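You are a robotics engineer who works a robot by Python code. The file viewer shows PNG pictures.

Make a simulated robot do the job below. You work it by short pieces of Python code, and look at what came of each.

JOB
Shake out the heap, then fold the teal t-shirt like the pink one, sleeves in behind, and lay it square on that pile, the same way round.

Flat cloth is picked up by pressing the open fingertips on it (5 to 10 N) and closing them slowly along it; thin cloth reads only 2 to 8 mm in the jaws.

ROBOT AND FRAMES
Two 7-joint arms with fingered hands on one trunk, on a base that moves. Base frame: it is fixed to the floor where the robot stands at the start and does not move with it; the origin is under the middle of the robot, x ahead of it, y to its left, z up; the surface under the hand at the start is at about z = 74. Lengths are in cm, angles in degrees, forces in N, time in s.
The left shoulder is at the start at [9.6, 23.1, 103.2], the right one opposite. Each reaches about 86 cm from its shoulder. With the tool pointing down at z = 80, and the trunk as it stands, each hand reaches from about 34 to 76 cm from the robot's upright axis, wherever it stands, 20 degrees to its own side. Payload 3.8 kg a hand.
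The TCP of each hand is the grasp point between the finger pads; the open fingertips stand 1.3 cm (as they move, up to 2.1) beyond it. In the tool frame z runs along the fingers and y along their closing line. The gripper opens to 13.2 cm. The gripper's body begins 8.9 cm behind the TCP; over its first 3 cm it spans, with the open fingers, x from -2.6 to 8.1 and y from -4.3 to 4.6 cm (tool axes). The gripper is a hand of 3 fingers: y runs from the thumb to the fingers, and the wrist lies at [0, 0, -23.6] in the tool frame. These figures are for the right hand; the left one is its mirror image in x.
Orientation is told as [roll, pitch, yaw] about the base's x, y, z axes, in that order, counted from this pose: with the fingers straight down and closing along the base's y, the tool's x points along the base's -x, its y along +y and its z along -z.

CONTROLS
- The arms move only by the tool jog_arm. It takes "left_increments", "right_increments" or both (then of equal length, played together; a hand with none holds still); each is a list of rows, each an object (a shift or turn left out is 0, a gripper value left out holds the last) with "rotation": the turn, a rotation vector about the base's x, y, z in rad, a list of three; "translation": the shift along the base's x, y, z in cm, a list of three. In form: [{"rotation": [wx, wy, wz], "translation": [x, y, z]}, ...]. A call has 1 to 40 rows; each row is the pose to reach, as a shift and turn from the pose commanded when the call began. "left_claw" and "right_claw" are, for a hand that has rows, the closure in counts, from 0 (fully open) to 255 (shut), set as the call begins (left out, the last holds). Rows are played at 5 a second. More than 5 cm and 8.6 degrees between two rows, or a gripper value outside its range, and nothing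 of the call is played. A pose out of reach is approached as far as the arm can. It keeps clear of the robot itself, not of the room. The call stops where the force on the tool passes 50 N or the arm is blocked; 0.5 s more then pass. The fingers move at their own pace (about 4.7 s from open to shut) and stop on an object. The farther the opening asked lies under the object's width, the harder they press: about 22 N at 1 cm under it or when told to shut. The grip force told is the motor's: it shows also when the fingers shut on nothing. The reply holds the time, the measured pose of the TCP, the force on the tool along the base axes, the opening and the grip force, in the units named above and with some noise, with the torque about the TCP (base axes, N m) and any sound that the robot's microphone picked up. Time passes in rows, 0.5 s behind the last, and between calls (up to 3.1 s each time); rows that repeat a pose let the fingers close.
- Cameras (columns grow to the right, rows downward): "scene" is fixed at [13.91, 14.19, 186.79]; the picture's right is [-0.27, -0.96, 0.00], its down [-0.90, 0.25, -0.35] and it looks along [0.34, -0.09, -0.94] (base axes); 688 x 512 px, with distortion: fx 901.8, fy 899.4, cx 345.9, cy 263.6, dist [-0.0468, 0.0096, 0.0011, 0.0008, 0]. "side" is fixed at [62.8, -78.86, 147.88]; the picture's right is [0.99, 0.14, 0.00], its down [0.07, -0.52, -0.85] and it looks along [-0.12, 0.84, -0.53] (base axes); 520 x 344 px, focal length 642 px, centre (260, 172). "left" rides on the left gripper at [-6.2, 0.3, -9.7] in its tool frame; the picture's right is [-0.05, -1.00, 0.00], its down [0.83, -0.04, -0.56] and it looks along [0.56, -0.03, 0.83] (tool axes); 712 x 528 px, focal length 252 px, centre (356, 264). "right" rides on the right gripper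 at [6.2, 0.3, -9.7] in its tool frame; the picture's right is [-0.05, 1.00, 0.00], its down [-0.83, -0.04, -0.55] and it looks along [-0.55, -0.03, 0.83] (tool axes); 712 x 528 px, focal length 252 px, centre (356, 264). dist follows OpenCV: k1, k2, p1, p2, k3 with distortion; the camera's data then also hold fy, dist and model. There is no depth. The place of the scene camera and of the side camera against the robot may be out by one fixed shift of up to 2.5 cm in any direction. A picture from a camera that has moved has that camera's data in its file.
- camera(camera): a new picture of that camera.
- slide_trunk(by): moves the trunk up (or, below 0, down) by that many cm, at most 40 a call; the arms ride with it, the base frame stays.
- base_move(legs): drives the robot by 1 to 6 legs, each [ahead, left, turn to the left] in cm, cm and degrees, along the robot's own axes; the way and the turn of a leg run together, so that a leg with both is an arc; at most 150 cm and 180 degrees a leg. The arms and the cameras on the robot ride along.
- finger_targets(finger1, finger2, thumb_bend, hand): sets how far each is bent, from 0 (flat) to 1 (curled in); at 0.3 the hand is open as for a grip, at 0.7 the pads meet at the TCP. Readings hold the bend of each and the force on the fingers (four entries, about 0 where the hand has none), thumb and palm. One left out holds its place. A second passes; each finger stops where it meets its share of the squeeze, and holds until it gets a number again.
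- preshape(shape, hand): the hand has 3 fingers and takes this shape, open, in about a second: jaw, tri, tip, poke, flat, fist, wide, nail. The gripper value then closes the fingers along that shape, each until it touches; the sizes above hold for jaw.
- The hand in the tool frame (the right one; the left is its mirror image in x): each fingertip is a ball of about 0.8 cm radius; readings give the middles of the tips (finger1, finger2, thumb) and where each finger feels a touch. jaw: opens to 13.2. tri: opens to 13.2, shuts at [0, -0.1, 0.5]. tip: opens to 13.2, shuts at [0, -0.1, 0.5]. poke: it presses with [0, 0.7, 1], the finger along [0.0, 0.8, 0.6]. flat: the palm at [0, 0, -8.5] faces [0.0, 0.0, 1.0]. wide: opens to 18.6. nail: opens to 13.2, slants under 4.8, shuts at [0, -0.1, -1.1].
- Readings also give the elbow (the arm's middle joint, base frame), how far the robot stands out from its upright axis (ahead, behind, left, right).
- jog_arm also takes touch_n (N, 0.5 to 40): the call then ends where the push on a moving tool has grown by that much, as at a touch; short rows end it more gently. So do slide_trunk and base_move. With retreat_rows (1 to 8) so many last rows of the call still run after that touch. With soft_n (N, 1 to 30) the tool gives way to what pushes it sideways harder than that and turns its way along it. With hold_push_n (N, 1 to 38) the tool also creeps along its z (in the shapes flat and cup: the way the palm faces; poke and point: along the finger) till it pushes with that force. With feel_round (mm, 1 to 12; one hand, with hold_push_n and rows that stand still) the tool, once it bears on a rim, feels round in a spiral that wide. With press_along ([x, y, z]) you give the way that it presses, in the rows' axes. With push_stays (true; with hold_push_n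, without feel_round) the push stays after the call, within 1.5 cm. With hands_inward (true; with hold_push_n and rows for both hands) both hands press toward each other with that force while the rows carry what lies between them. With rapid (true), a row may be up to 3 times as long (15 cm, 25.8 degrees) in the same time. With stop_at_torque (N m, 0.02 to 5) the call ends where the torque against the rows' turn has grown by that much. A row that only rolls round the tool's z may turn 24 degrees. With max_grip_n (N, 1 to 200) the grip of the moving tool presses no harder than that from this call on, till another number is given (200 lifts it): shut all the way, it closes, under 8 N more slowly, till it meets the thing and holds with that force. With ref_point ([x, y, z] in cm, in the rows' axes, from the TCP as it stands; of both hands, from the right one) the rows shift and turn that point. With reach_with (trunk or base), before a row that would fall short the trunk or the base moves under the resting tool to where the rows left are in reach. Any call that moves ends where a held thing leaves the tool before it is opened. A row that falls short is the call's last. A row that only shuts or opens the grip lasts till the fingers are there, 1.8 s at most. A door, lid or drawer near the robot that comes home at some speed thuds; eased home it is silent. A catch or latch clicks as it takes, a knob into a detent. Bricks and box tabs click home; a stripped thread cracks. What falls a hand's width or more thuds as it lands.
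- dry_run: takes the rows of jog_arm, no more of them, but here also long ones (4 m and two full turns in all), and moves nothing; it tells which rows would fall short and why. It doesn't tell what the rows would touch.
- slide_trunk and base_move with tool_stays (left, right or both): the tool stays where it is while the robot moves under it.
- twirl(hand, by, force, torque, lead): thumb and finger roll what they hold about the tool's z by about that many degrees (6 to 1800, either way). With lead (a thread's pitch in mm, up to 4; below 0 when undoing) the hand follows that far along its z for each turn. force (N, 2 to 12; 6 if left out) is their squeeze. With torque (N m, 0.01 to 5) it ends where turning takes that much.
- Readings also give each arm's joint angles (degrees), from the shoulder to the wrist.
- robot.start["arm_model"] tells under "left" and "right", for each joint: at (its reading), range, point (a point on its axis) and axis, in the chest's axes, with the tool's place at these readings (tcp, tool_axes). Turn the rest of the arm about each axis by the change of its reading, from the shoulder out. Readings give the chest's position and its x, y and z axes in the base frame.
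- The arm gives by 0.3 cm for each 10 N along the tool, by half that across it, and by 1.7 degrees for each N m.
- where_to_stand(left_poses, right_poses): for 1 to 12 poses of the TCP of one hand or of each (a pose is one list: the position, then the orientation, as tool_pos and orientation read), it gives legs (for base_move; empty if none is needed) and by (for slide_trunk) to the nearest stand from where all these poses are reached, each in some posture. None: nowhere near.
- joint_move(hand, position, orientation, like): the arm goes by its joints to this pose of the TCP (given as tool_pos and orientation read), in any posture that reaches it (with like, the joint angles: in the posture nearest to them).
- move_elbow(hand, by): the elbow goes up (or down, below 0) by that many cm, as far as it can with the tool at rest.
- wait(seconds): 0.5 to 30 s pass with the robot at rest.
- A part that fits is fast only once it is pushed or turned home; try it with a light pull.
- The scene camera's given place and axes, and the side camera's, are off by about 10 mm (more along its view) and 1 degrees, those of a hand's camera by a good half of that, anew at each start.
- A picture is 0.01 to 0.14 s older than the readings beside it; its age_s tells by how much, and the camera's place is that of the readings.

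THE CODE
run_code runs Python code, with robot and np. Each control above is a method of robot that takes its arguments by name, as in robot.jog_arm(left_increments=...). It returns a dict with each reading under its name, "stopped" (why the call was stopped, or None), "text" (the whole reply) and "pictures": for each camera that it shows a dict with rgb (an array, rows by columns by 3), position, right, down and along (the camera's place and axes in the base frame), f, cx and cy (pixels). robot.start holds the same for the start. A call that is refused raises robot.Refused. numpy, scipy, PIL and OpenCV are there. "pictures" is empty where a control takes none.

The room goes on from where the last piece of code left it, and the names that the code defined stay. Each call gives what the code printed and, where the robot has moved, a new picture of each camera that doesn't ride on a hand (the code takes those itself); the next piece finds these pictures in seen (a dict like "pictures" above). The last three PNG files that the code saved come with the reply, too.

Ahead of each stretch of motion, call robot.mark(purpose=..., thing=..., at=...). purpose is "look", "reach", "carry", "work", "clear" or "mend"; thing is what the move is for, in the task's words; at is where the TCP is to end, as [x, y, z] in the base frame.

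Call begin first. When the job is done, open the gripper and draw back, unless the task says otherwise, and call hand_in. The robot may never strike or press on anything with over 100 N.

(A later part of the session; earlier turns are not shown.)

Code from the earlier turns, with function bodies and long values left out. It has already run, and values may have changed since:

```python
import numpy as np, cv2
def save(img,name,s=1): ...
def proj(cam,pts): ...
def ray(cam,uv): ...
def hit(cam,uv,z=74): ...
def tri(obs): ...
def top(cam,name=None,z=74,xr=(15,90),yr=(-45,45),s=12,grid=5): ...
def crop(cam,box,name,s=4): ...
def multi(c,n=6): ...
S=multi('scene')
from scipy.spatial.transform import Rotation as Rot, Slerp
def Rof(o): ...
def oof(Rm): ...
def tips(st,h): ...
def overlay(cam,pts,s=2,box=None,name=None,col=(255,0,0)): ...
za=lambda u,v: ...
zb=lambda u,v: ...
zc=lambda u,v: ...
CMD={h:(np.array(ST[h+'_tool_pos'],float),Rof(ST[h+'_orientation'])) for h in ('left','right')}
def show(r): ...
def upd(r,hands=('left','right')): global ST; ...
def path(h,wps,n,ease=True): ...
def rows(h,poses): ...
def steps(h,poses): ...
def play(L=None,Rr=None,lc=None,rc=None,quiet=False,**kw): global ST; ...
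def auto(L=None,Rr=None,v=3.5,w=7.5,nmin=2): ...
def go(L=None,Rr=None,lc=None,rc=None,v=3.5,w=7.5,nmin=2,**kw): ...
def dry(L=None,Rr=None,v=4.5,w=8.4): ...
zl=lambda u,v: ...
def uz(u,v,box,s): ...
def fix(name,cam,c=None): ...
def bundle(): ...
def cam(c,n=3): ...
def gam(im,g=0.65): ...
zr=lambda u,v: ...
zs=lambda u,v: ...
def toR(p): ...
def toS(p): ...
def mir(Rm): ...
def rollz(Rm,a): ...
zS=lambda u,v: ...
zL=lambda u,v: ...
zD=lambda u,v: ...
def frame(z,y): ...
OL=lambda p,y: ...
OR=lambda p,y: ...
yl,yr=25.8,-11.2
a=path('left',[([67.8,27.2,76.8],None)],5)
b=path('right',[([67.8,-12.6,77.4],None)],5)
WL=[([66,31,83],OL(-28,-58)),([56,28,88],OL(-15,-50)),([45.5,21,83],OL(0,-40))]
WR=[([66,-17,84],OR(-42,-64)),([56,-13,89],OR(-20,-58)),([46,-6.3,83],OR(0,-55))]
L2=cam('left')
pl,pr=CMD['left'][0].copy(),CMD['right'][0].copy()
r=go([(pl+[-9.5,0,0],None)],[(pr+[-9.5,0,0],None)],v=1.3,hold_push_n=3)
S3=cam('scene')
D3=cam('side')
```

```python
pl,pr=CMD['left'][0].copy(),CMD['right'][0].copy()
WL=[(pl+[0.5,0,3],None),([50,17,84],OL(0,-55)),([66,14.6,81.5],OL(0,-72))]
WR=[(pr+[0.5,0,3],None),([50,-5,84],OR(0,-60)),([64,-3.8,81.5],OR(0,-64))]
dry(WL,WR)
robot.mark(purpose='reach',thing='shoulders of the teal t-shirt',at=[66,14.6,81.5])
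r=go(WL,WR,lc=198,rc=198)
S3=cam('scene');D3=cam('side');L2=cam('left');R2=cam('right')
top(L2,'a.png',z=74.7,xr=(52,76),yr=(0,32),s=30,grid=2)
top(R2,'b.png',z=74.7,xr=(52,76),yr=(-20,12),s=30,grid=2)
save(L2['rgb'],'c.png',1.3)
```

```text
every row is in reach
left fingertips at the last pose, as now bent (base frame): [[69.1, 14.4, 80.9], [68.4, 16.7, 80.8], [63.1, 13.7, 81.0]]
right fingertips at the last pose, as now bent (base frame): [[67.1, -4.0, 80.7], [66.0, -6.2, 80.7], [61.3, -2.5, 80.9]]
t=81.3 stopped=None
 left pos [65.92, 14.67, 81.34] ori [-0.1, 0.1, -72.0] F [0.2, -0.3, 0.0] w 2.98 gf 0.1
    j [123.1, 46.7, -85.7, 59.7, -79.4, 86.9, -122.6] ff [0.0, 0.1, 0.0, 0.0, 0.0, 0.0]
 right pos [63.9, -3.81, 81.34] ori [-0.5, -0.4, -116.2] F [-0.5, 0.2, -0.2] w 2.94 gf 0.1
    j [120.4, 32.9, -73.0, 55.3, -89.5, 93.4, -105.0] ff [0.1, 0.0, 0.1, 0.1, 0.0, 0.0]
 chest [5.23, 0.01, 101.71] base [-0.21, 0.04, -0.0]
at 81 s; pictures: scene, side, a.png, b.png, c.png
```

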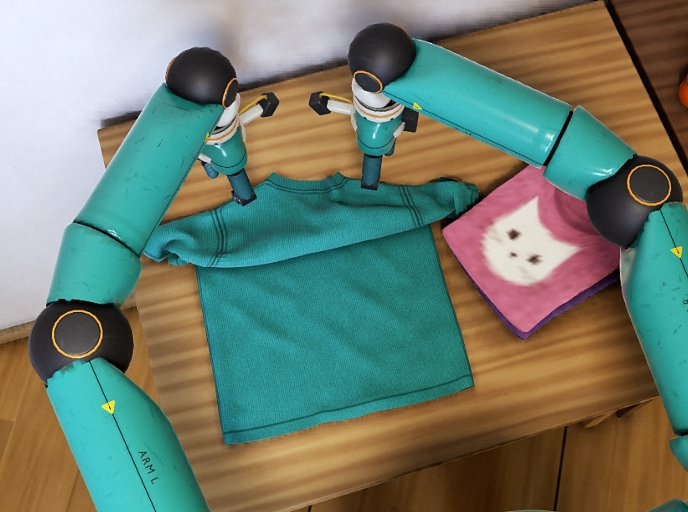

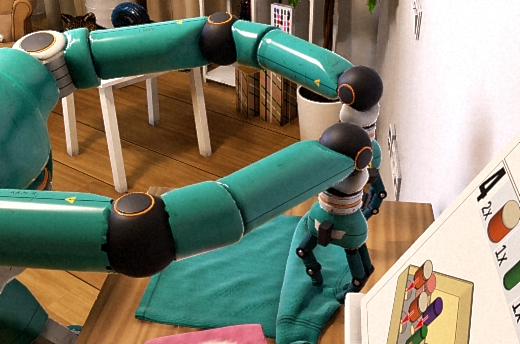

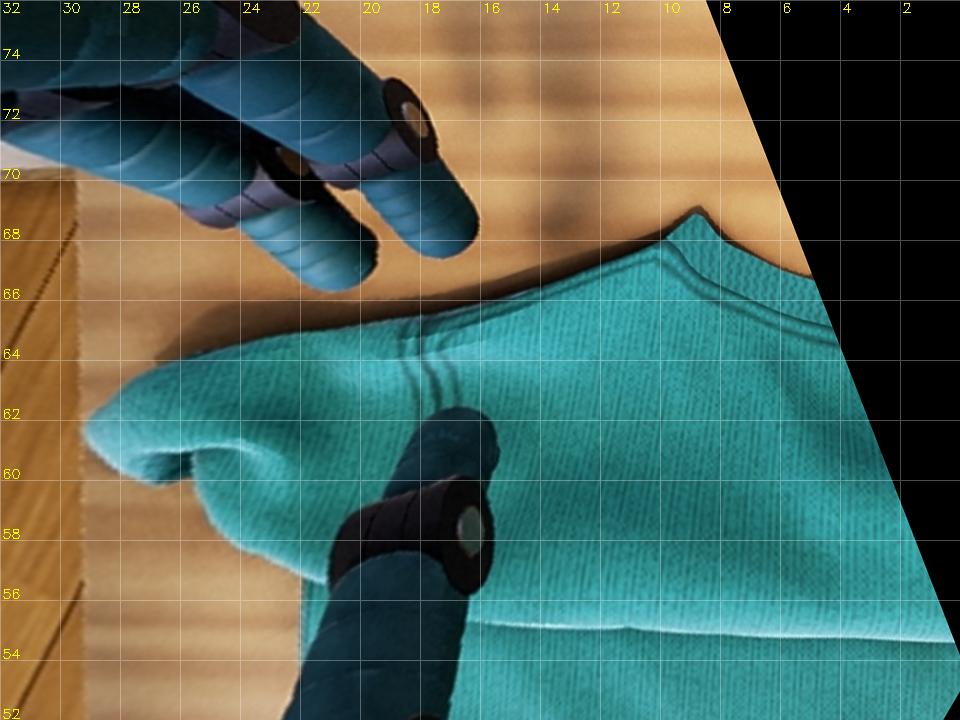

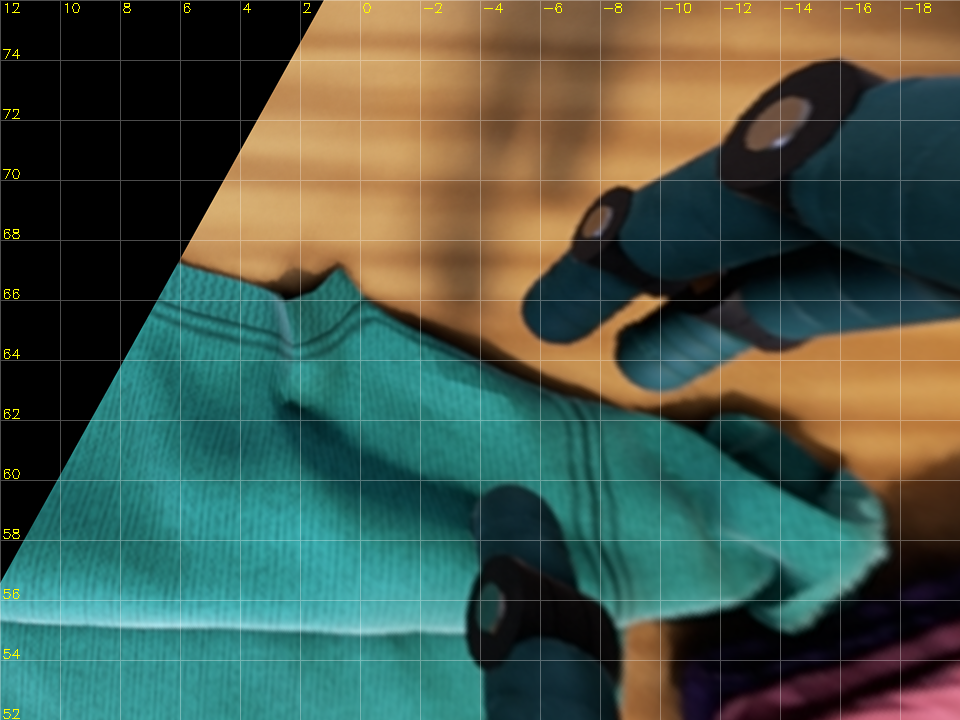

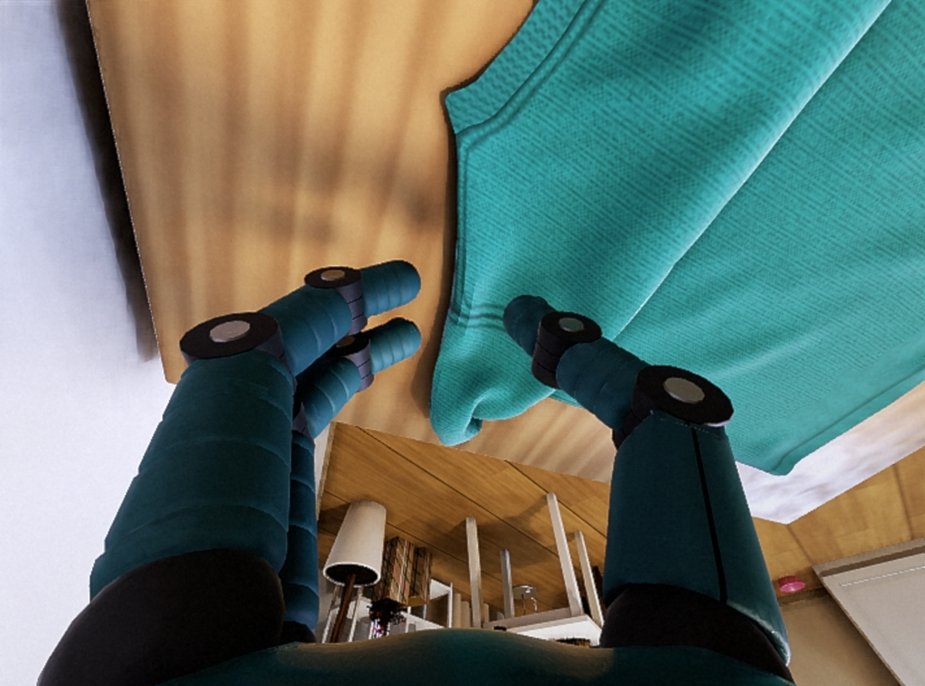

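```python
def pinch(L=None,Rr=None,F=6,n1=3,n2=8):
    hs=[h for h,x in (('left',L),('right',Rr)) if x]
    g=lambda n:([CMD['left']]*n if L else None,[CMD['right']]*n if Rr else None)
    r=play(*g(n1),hold_push_n=F,quiet=True)
    print('pressed',[(r[h+'_tool_pos'],r[h+'_contact_force']) for h in hs])
    r=play(*g(n2),lc=255,rc=255,hold_push_n=F,quiet=True)
    print('shut',[(r[h+'_tool_pos'],r[h+'_contact_force'],r[h+'_gripper_width'],r[h+'_fingertips']) for h in hs])
    return r
robot.mark(purpose='reach',thing='shoulders of the teal t-shirt',at=[65.8,14.2,75.4])
r=go([([65.8,14.2,75.7],None)],[([63.5,-4.0,75.9],None)],v=2,quiet=True)
print(r['left_contact_force'],r['right_contact_force'])
r=pinch(1,1)
L2=cam('left');R2=cam('right')
crop(L2,(200,110,520,370),'a.png',3);crop(R2,(200,110,520,370),'b.png',3)
```

```text
[0.1, -0.3, 0.2] [-0.1, 0.7, 0.8]
pressed [([65.71, 14.19, 75.3], [-0.9, 0.2, 6.8]), ([63.41, -4.0, 75.7], [0.0, 0.1, 6.6])]
shut [([65.69, 14.14, 75.34], [0.2, -1.3, 4.9], 0.0, [[-1.19, 0.33, 0.65], [1.22, 0.13, 0.52], [-0.03, -0.91, 0.4]]), ([63.38, -3.95, 75.7], [-1.6, 0.4, 6.7], 0.0, [[1.2, 0.22, 0.4], [-1.22, 0.26, 0.46], [-0.05, -0.85, 0.31]])]
at 87 s; pictures: scene, side, a.png, b.png
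```

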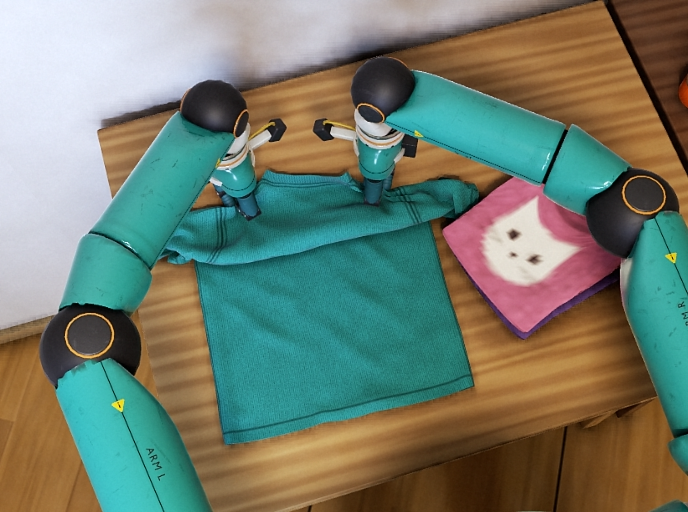

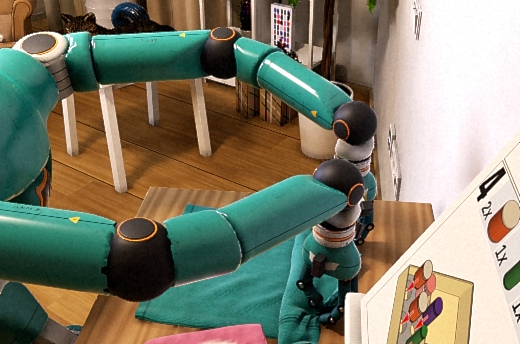

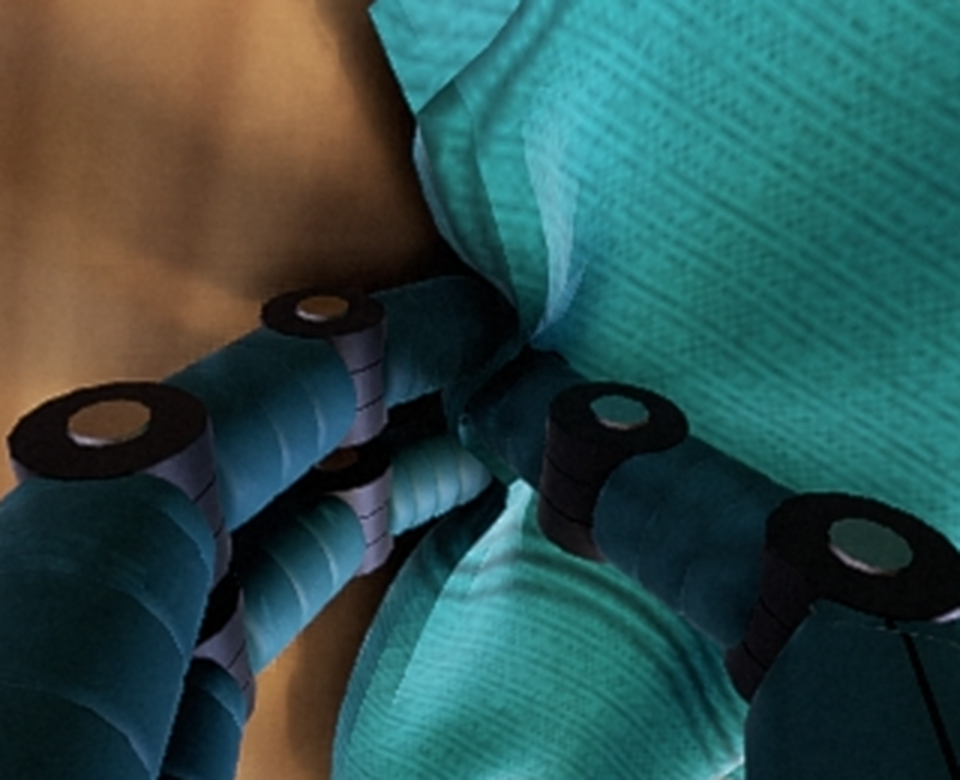

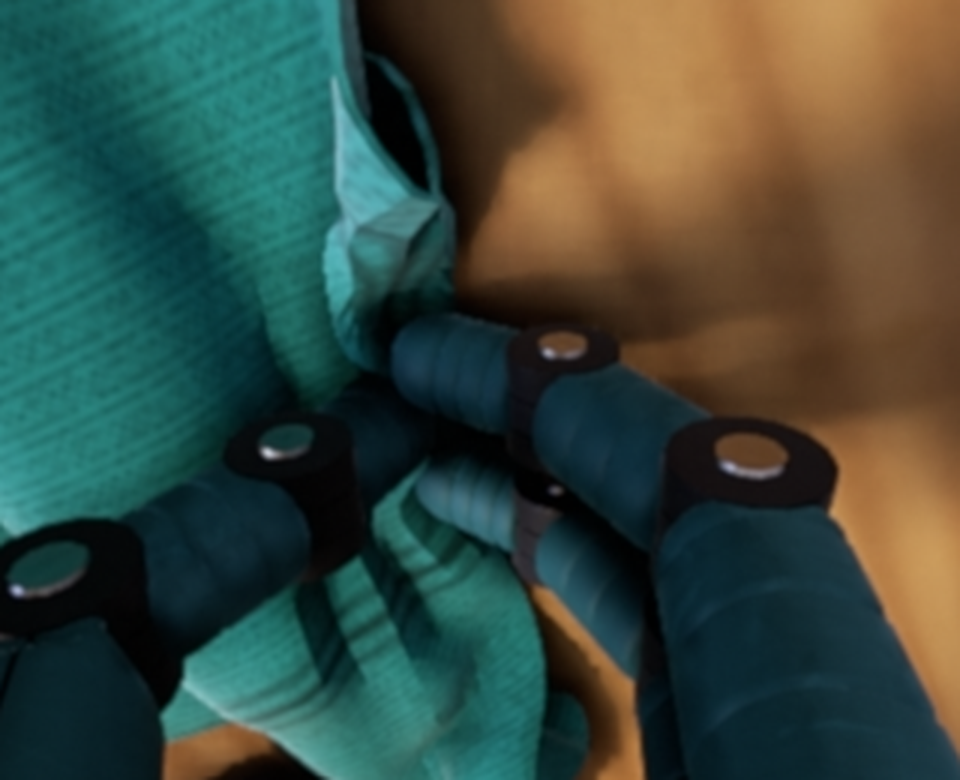

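```python
def tilt(Rm,deg,axis):  # turn about a base axis
    return Rot.from_rotvec(np.radians(deg)*np.array(axis,float)).as_matrix()@Rm
WL=[([66.2,14.6,79],OL(0,-74)),([69,16,83],tilt(OL(0,-76),-6,[0,1,0])),([71.8,16.6,82.5],tilt(OL(0,-78),-12,[0,1,0]))]
WR=[([64.2,-3.8,79.4],OR(0,-68)),([68,-2.7,83.3],tilt(OR(0,-72),-8,[0,1,0])),([71.8,-2.2,82.8],tilt(OR(0,-75),-15,[0,1,0]))]
dry(WL,WR)
robot.mark(purpose='work',thing='draw the shoulders forward to open the pleat',at=[71.8,16.6,82.5])
r=go(WL,WR,v=1.6)
S3=cam('scene');D3=cam('side');L2=cam('left');R2=cam('right')
top(S3,'c.png',xr=(20,86),yr=(-30,36),s=15)
save(L2['rgb'],'a.png',1.2);save(R2['rgb'],'b.png',1.2)
```

```text
every row is in reach
left fingertips at the last pose, as now bent (base frame): [[72.5, 15.6, 81.7], [71.9, 17.9, 81.7], [71.1, 16.5, 81.6]]
right fingertips at the last pose, as now bent (base frame): [[72.4, -1.1, 82.2], [71.9, -3.5, 82.0], [71.1, -2.0, 81.9]]
t=89.5 stopped=None
 left pos [71.83, 16.71, 82.12] ori [11.8, -2.1, -78.2] F [-0.1, -0.7, 0.1] w 0.0 gf 22.0
    j [123.7, 47.3, -87.1, 56.5, -85.6, 77.4, -131.4] ff [0.0, 0.1, 0.0, 0.0, 0.0, 0.0]
 right pos [71.86, -2.3, 82.48] ori [14.8, 3.6, -104.5] F [-0.7, 0.3, 0.1] w 0.0 gf 22.2
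    j [123.3, 27.4, -75.6, 44.5, -98.7, 81.6, -120.4] ff [0.0, 0.1, 0.1, 0.0, 0.0, 0.0]
 chest [5.25, -0.0, 101.61] base [-0.21, 0.04, -0.0]
at 90 s; pictures: scene, side, c.png, a.png, b.png
```

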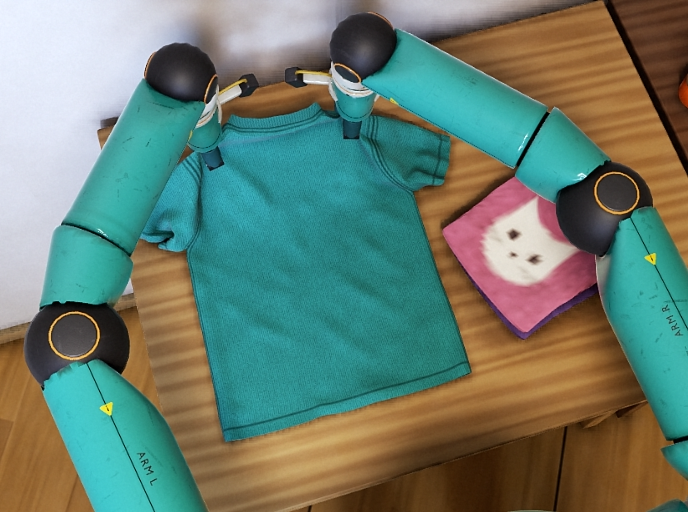

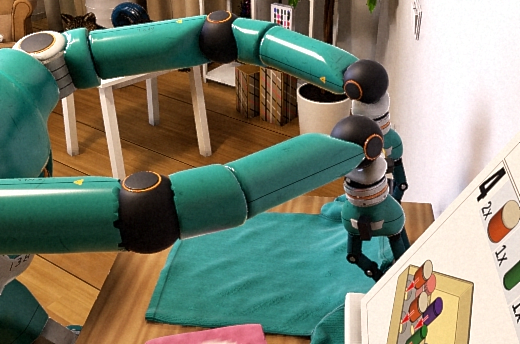

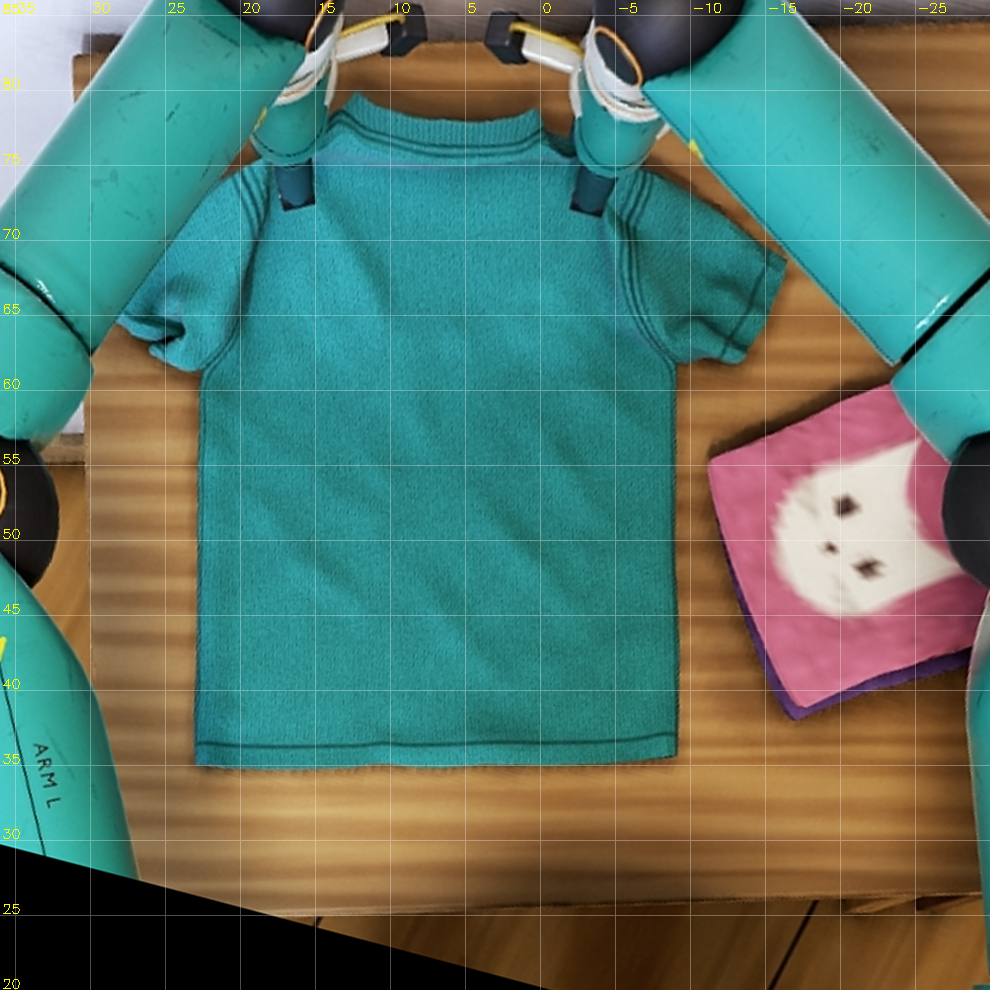

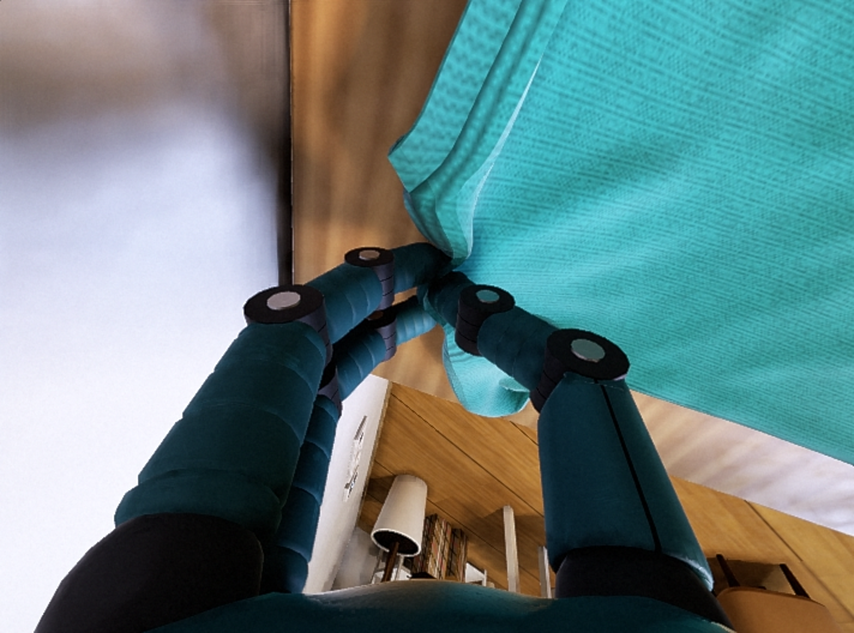

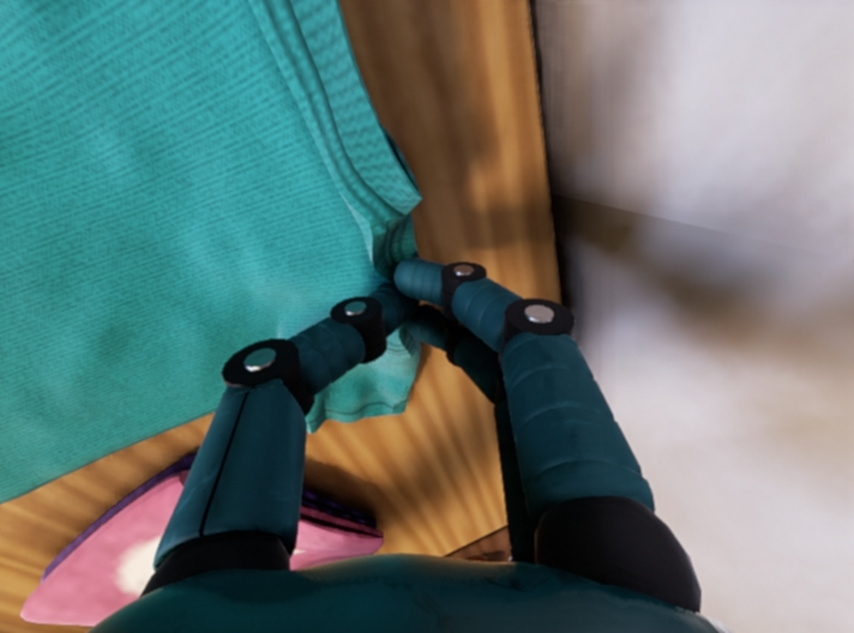

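```python
robot.mark(purpose='work',thing='lay the shoulders of the teal t-shirt down',at=[73,16.6,76.2])
r=go([([72.9,16.7,76.2],None)],[([73.0,-2.4,76.6],None)],v=1.8,quiet=True)
print(r['left_contact_force'],r['right_contact_force'])
robot.mark(purpose='clear',thing='shoulders of the teal t-shirt',at=[71,18,83])
r=play([CMD['left']]*3,[CMD['right']]*3,lc=190,rc=190,quiet=True)
WL=[([72.6,16.9,80],None),([69,21,85],tilt(OL(0,-60),-6,[0,1,0])),([66,26.5,84],OL(0,-40))]
WR=[([72.7,-2.4,80.4],None),([58,2,86],OR(0,-50)),([45,14,86],OR(0,-20)),([37.7,22,82],OR(0,0))]
dry(WL,WR)
robot.mark(purpose='reach',thing='left sleeve and left hem corner of the teal t-shirt',at=[66,26.5,84])
r=go(WL,WR)
S3=cam('scene');D3=cam('side');L2=cam('left');R2=cam('right')
top(S3,'c.png',xr=(20,86),yr=(-30,36),s=15)
crop(L2,(180,40,540,370),'a.png',3);save(R2['rgb'],'b.png',1.2)
```

```text
[0.1, -0.8, 0.6] [-0.1, 0.9, 1.7]
every row is in reach
left fingertips at the last pose, as now bent (base frame): [[68.6, 27.7, 83.2], [66.8, 29.3, 83.2], [64.4, 24.6, 83.3]]
right fingertips at the last pose, as now bent (base frame): [[38.9, 19.4, 81.2], [36.5, 19.4, 81.2], [37.7, 24.5, 81.3]]
t=97.2 stopped=None
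 left pos [66.1, 26.59, 83.65] ori [-0.1, 0.5, -39.9] F [0.2, -0.3, 0.3] w 3.44 gf 0.0
    j [123.7, 59.4, -88.1, 60.4, -76.8, 88.4, -102.4] ff [0.0, 0.0, 0.0, 0.1, 0.0, 0.1]
 right pos [37.73, 21.91, 81.69] ori [0.2, -0.3, -179.9] F [-0.2, 0.3, -0.1] w 3.38 gf 0.1
    j [129.6, 4.4, -73.6, 73.4, -86.7, 91.8, 6.6] ff [0.0, 0.0, 0.0, 0.1, 0.1, 0.0]
 chest [5.26, -0.01, 101.62] base [-0.21, 0.04, -0.0]
at 97 s; pictures: scene, side, c.png, a.png, b.png
```

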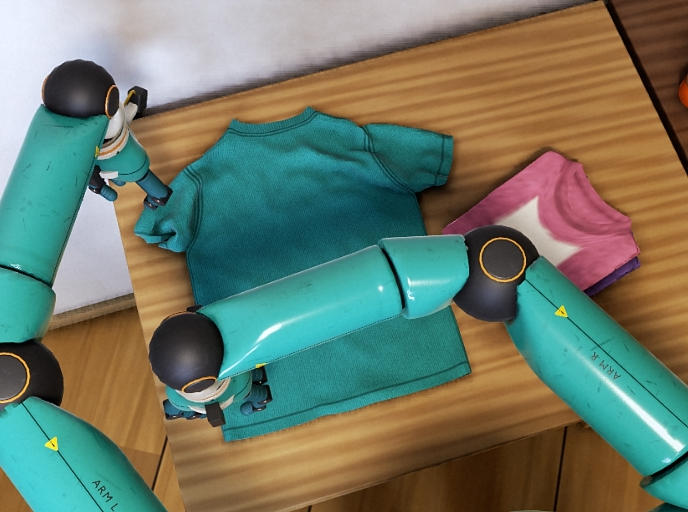

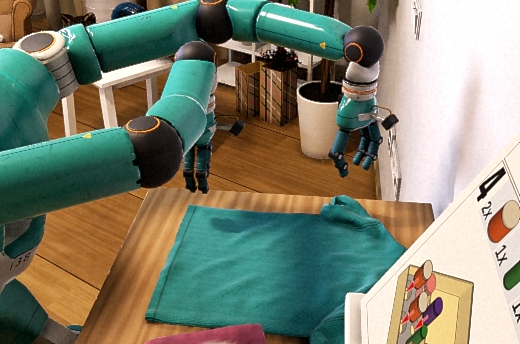

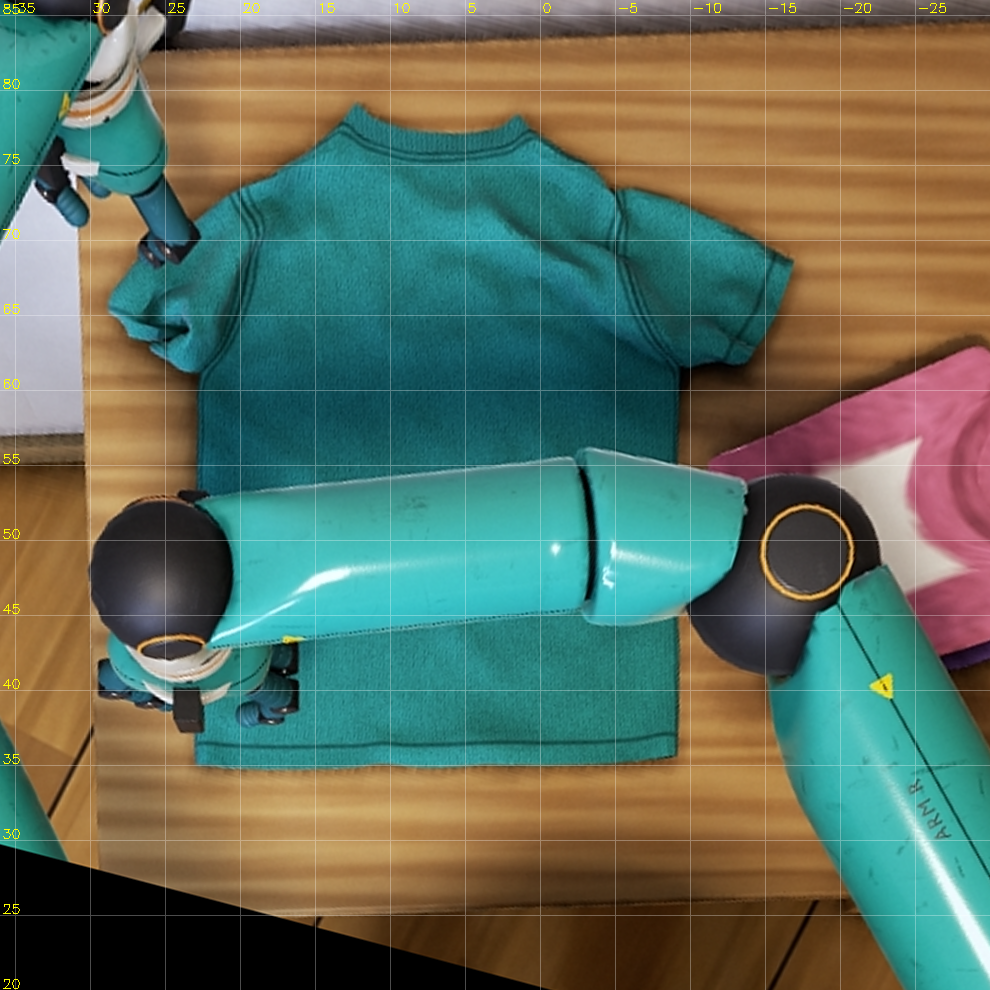

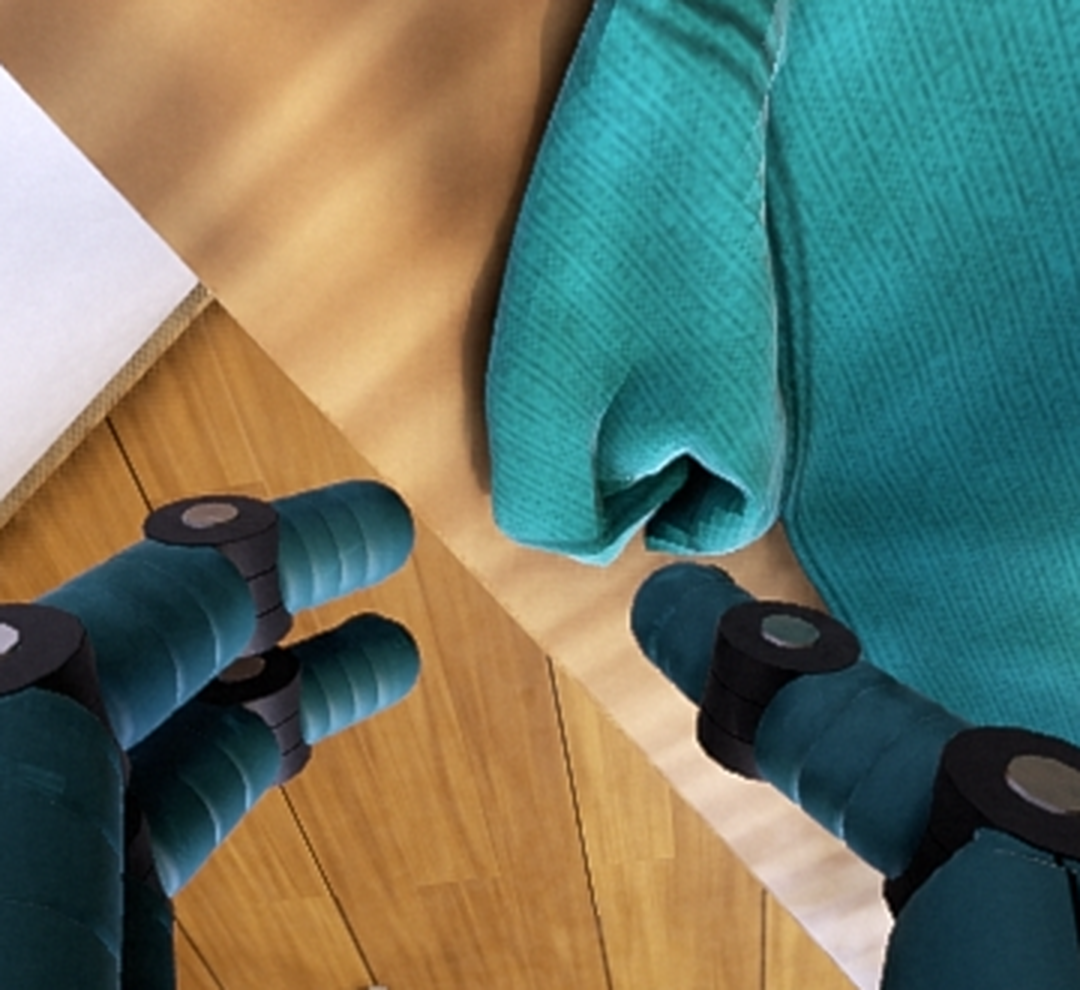

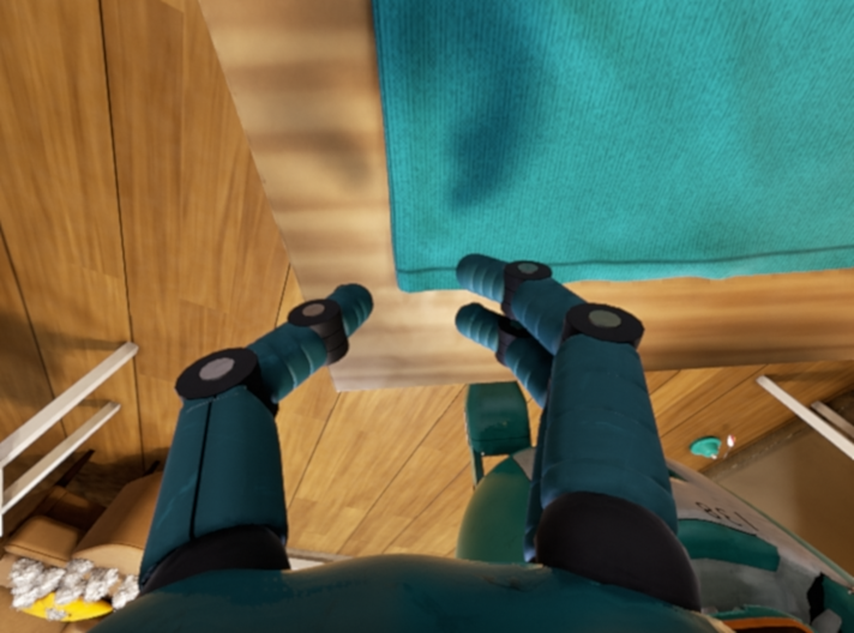

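```python
Sp=fix('scene',S)
top(Sp,'a.png',z=77.5,xr=(34,66),yr=(-40,-6),s=28,grid=2)
im1=top(L2,None,z=75,xr=(56,78),yr=(12,32),s=28,grid=2)
im2=top(R2,None,z=74.7,xr=(28,50),yr=(12,32),s=28,grid=2)
save(np.hstack([im1,im2]),'b.png')
```

```text
at 97 s; pictures: a.png, b.png
```

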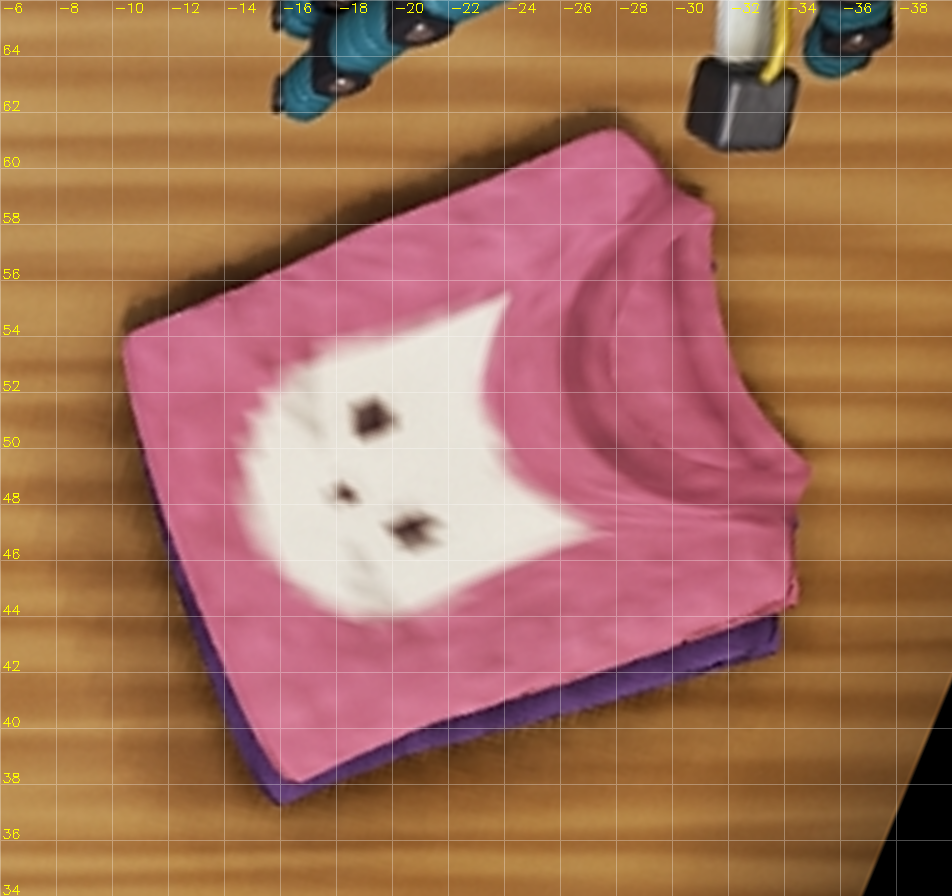

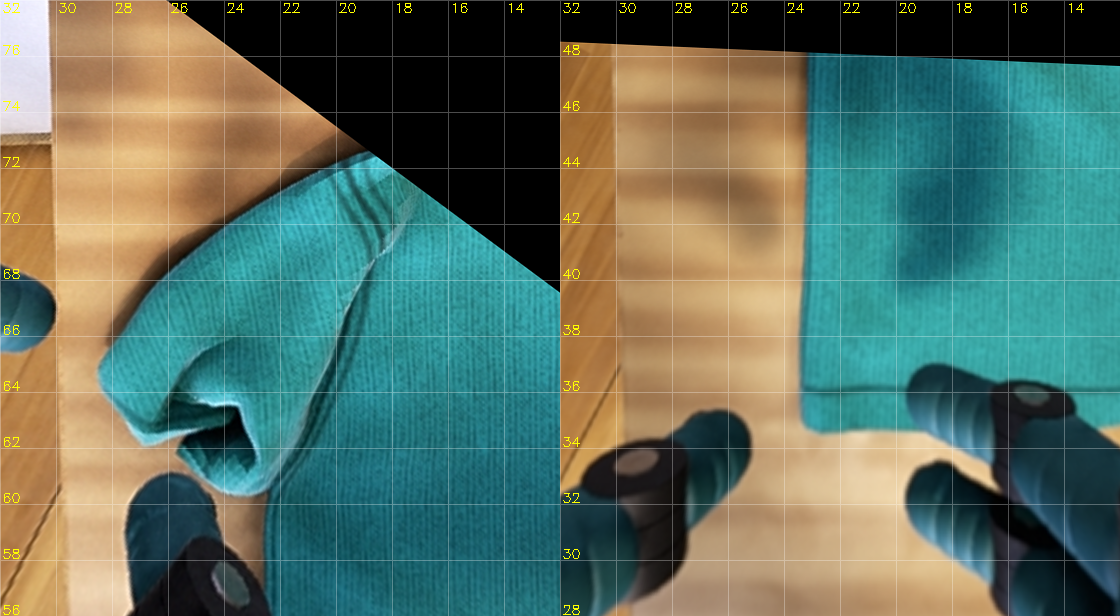

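```python
robot.mark(purpose='reach',thing='left sleeve and left hem corner of the teal t-shirt',at=[67.0,25.8,75.4])
r=go([([67.0,25.9,79],OL(0,-47)),([67.0,25.8,75.7],OL(0,-48))],[([37.3,22.5,75.9],OR(0,0))],v=2,quiet=True)
print(r['left_contact_force'],r['right_contact_force'])
r=pinch(1,1,n2=7)
L2=cam('left');R2=cam('right')
save(np.hstack([L2['rgb'][90:370,200:520],R2['rgb'][90:370,200:520]]),'a.png',2.2)
```

```text
[0.2, -0.3, 3.0] [0.3, -0.9, 3.3]
pressed [([67.09, 25.82, 75.43], [0.0, 0.1, 6.1]), ([37.36, 22.4, 75.72], [0.5, -0.7, 6.7])]
shut [([67.04, 25.77, 75.41], [-0.9, -1.2, 5.8], 0.0, [[-1.21, 0.26, 0.57], [1.17, 0.21, 0.45], [0.0, -0.94, 0.48]]), ([37.36, 22.4, 75.69], [0.5, 0.0, 6.4], 0.0, [[1.1, 0.99, 0.54], [-1.24, 0.85, 0.47], [-0.05, -0.31, 0.4]])]
at 104 s; pictures: scene, side, a.png
```

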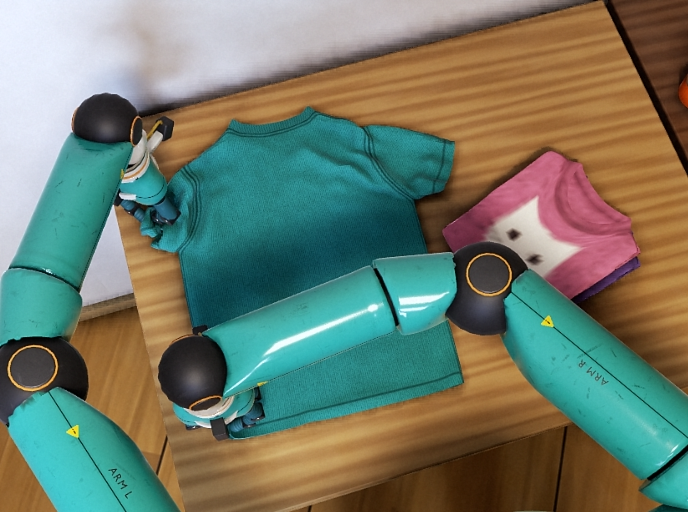

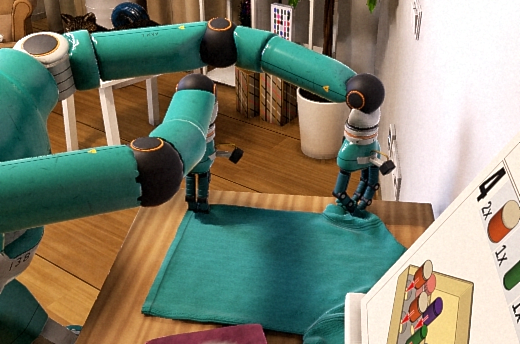

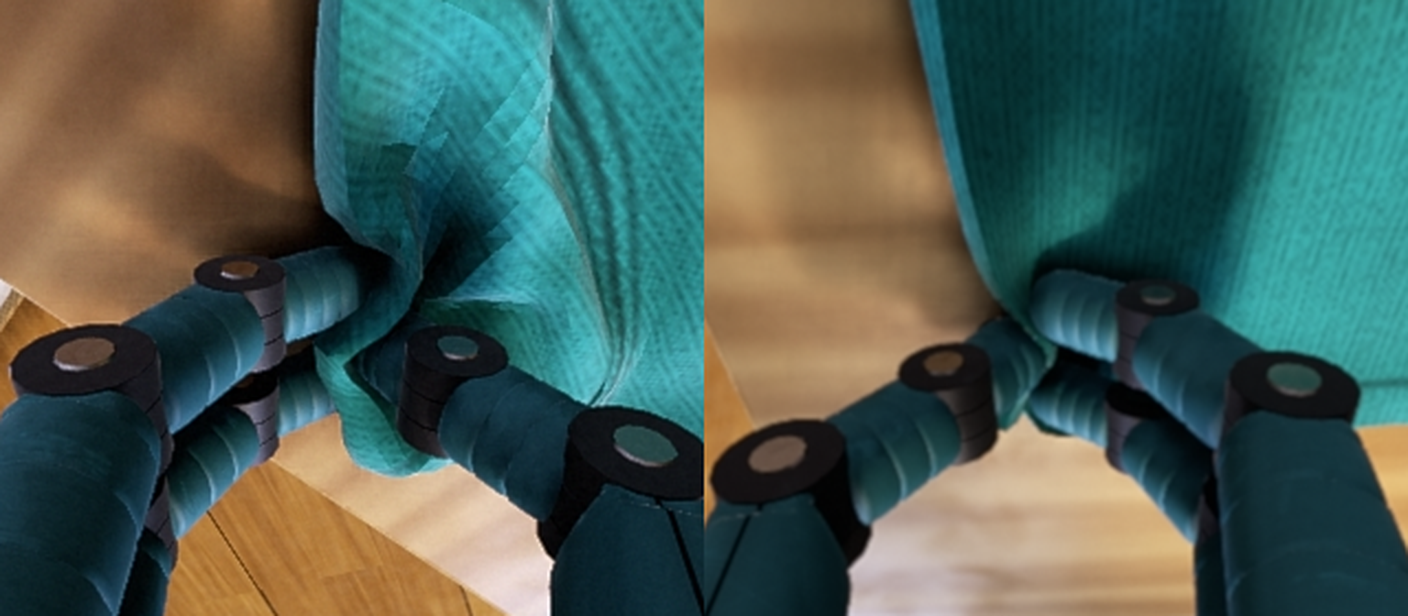

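```python
S3=cam('scene',5)
top(S3,'c.png',z=74.6,xr=(28,82),yr=(-22,32),s=20,grid=2)
```

```text
at 104 s; pictures: c.png
```

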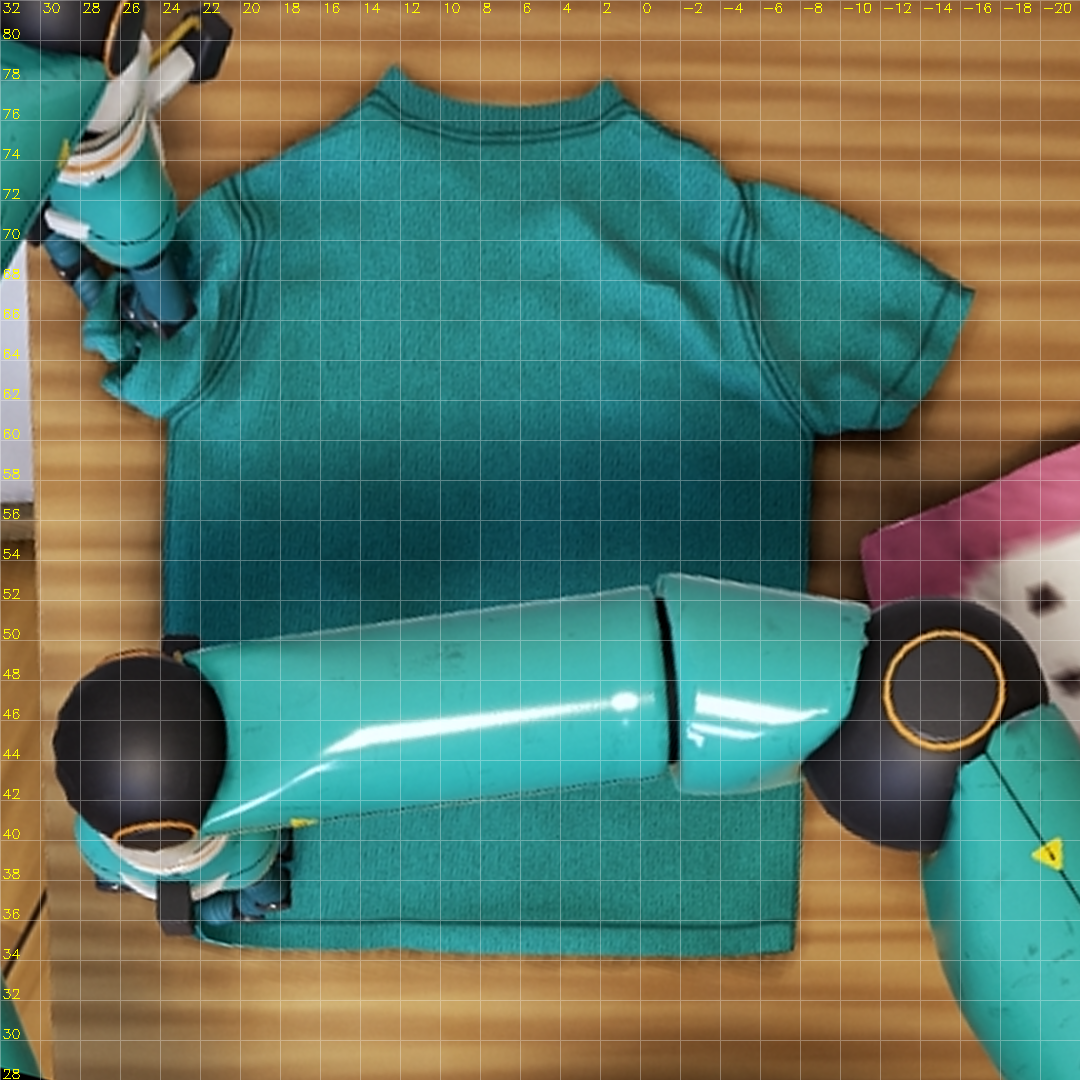

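```python
def arc(h,end,Rend,H,n):
    p0,Rm=CMD[h]; end=np.array(end,float)
    t=np.arange(1,n+1)/n
    sl=Slerp([0,1],Rot.from_matrix(np.array([Rm,Rend])))
    out=[]
    for k in t:
        s=0.5-0.5*np.cos(np.pi*k)
        p=p0+(end-p0)*s; p[2]+=H*np.sin(np.pi*k)
        out.append((p,sl(0.5*k+0.5*s).as_matrix()))
    return out
a=arc('left',[66.8,6.2,77.5],tilt(OL(0,42),8,[1,0,0]),7.5,17)
b=arc('right',[37.3,12.2,77.4],tilt(OR(0,0),30,[1,0,0]),4.0,17)
print(steps('left',a),steps('right',b))
d=robot.dry_run(left_increments=rows('left',a),right_increments=rows('right',b));print(d['text'][:300])
if 'every row' in d['text']:
    robot.mark(purpose='work',thing='fold the left side and sleeve of the teal t-shirt in',at=[66.8,6.2,77.5])
    r=play(a,b)
    S3=cam('scene',4);L2=cam('left');R2=cam('right')
    top(S3,'c.png',z=75,xr=(28,82),yr=(-22,32),s=20,grid=2)
    save(L2['rgb'],'a.png',1.3);save(R2['rgb'],'b.png',1.3)
```

```text
(np.float64(1.8297351076027206), np.float64(6.82916232901444)) (np.float64(0.970252421567118), np.float64(2.281611622552674))
every row is in reach
left fingertips at the last pose, as now bent (base frame): [[67.6, 7.3, 76.7], [65.7, 5.8, 76.6], [67.4, 5.7, 76.7]]
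right fingertips at the last pose, as now bent (base frame): [[38.5, 11.6, 76.2], [36.1, 11.8, 76.3], [37.3, 12.8, 77.0]]
t=107.5 stopped=None
 left pos [66.84, 6.28, 77.15] ori [6.1, -4.9, 41.9] F [0.0, -0.2, 0.2] w 0.0 gf 21.3
    j [124.5, 24.9, -92.2, 38.0, -80.6, 88.2, -8.8] ff [0.0, 0.0, 0.1, 0.0, 0.0, 0.0]
 right pos [37.25, 12.23, 77.13] ori [-30.0, 0.1, 179.9] F [0.1, 0.1, 0.1] w 0.0 gf 21.9
    j [105.5, 37.8, -70.7, 119.3, -106.9, 65.3, 14.9] ff [0.1, 0.0, 0.1, 0.1, 0.0, 0.0]
 chest [5.27, 0.01, 101.62] base [-0.21, 0.04, -0.0]
at 108 s; pictures: scene, side, c.png, a.png, b.png
```

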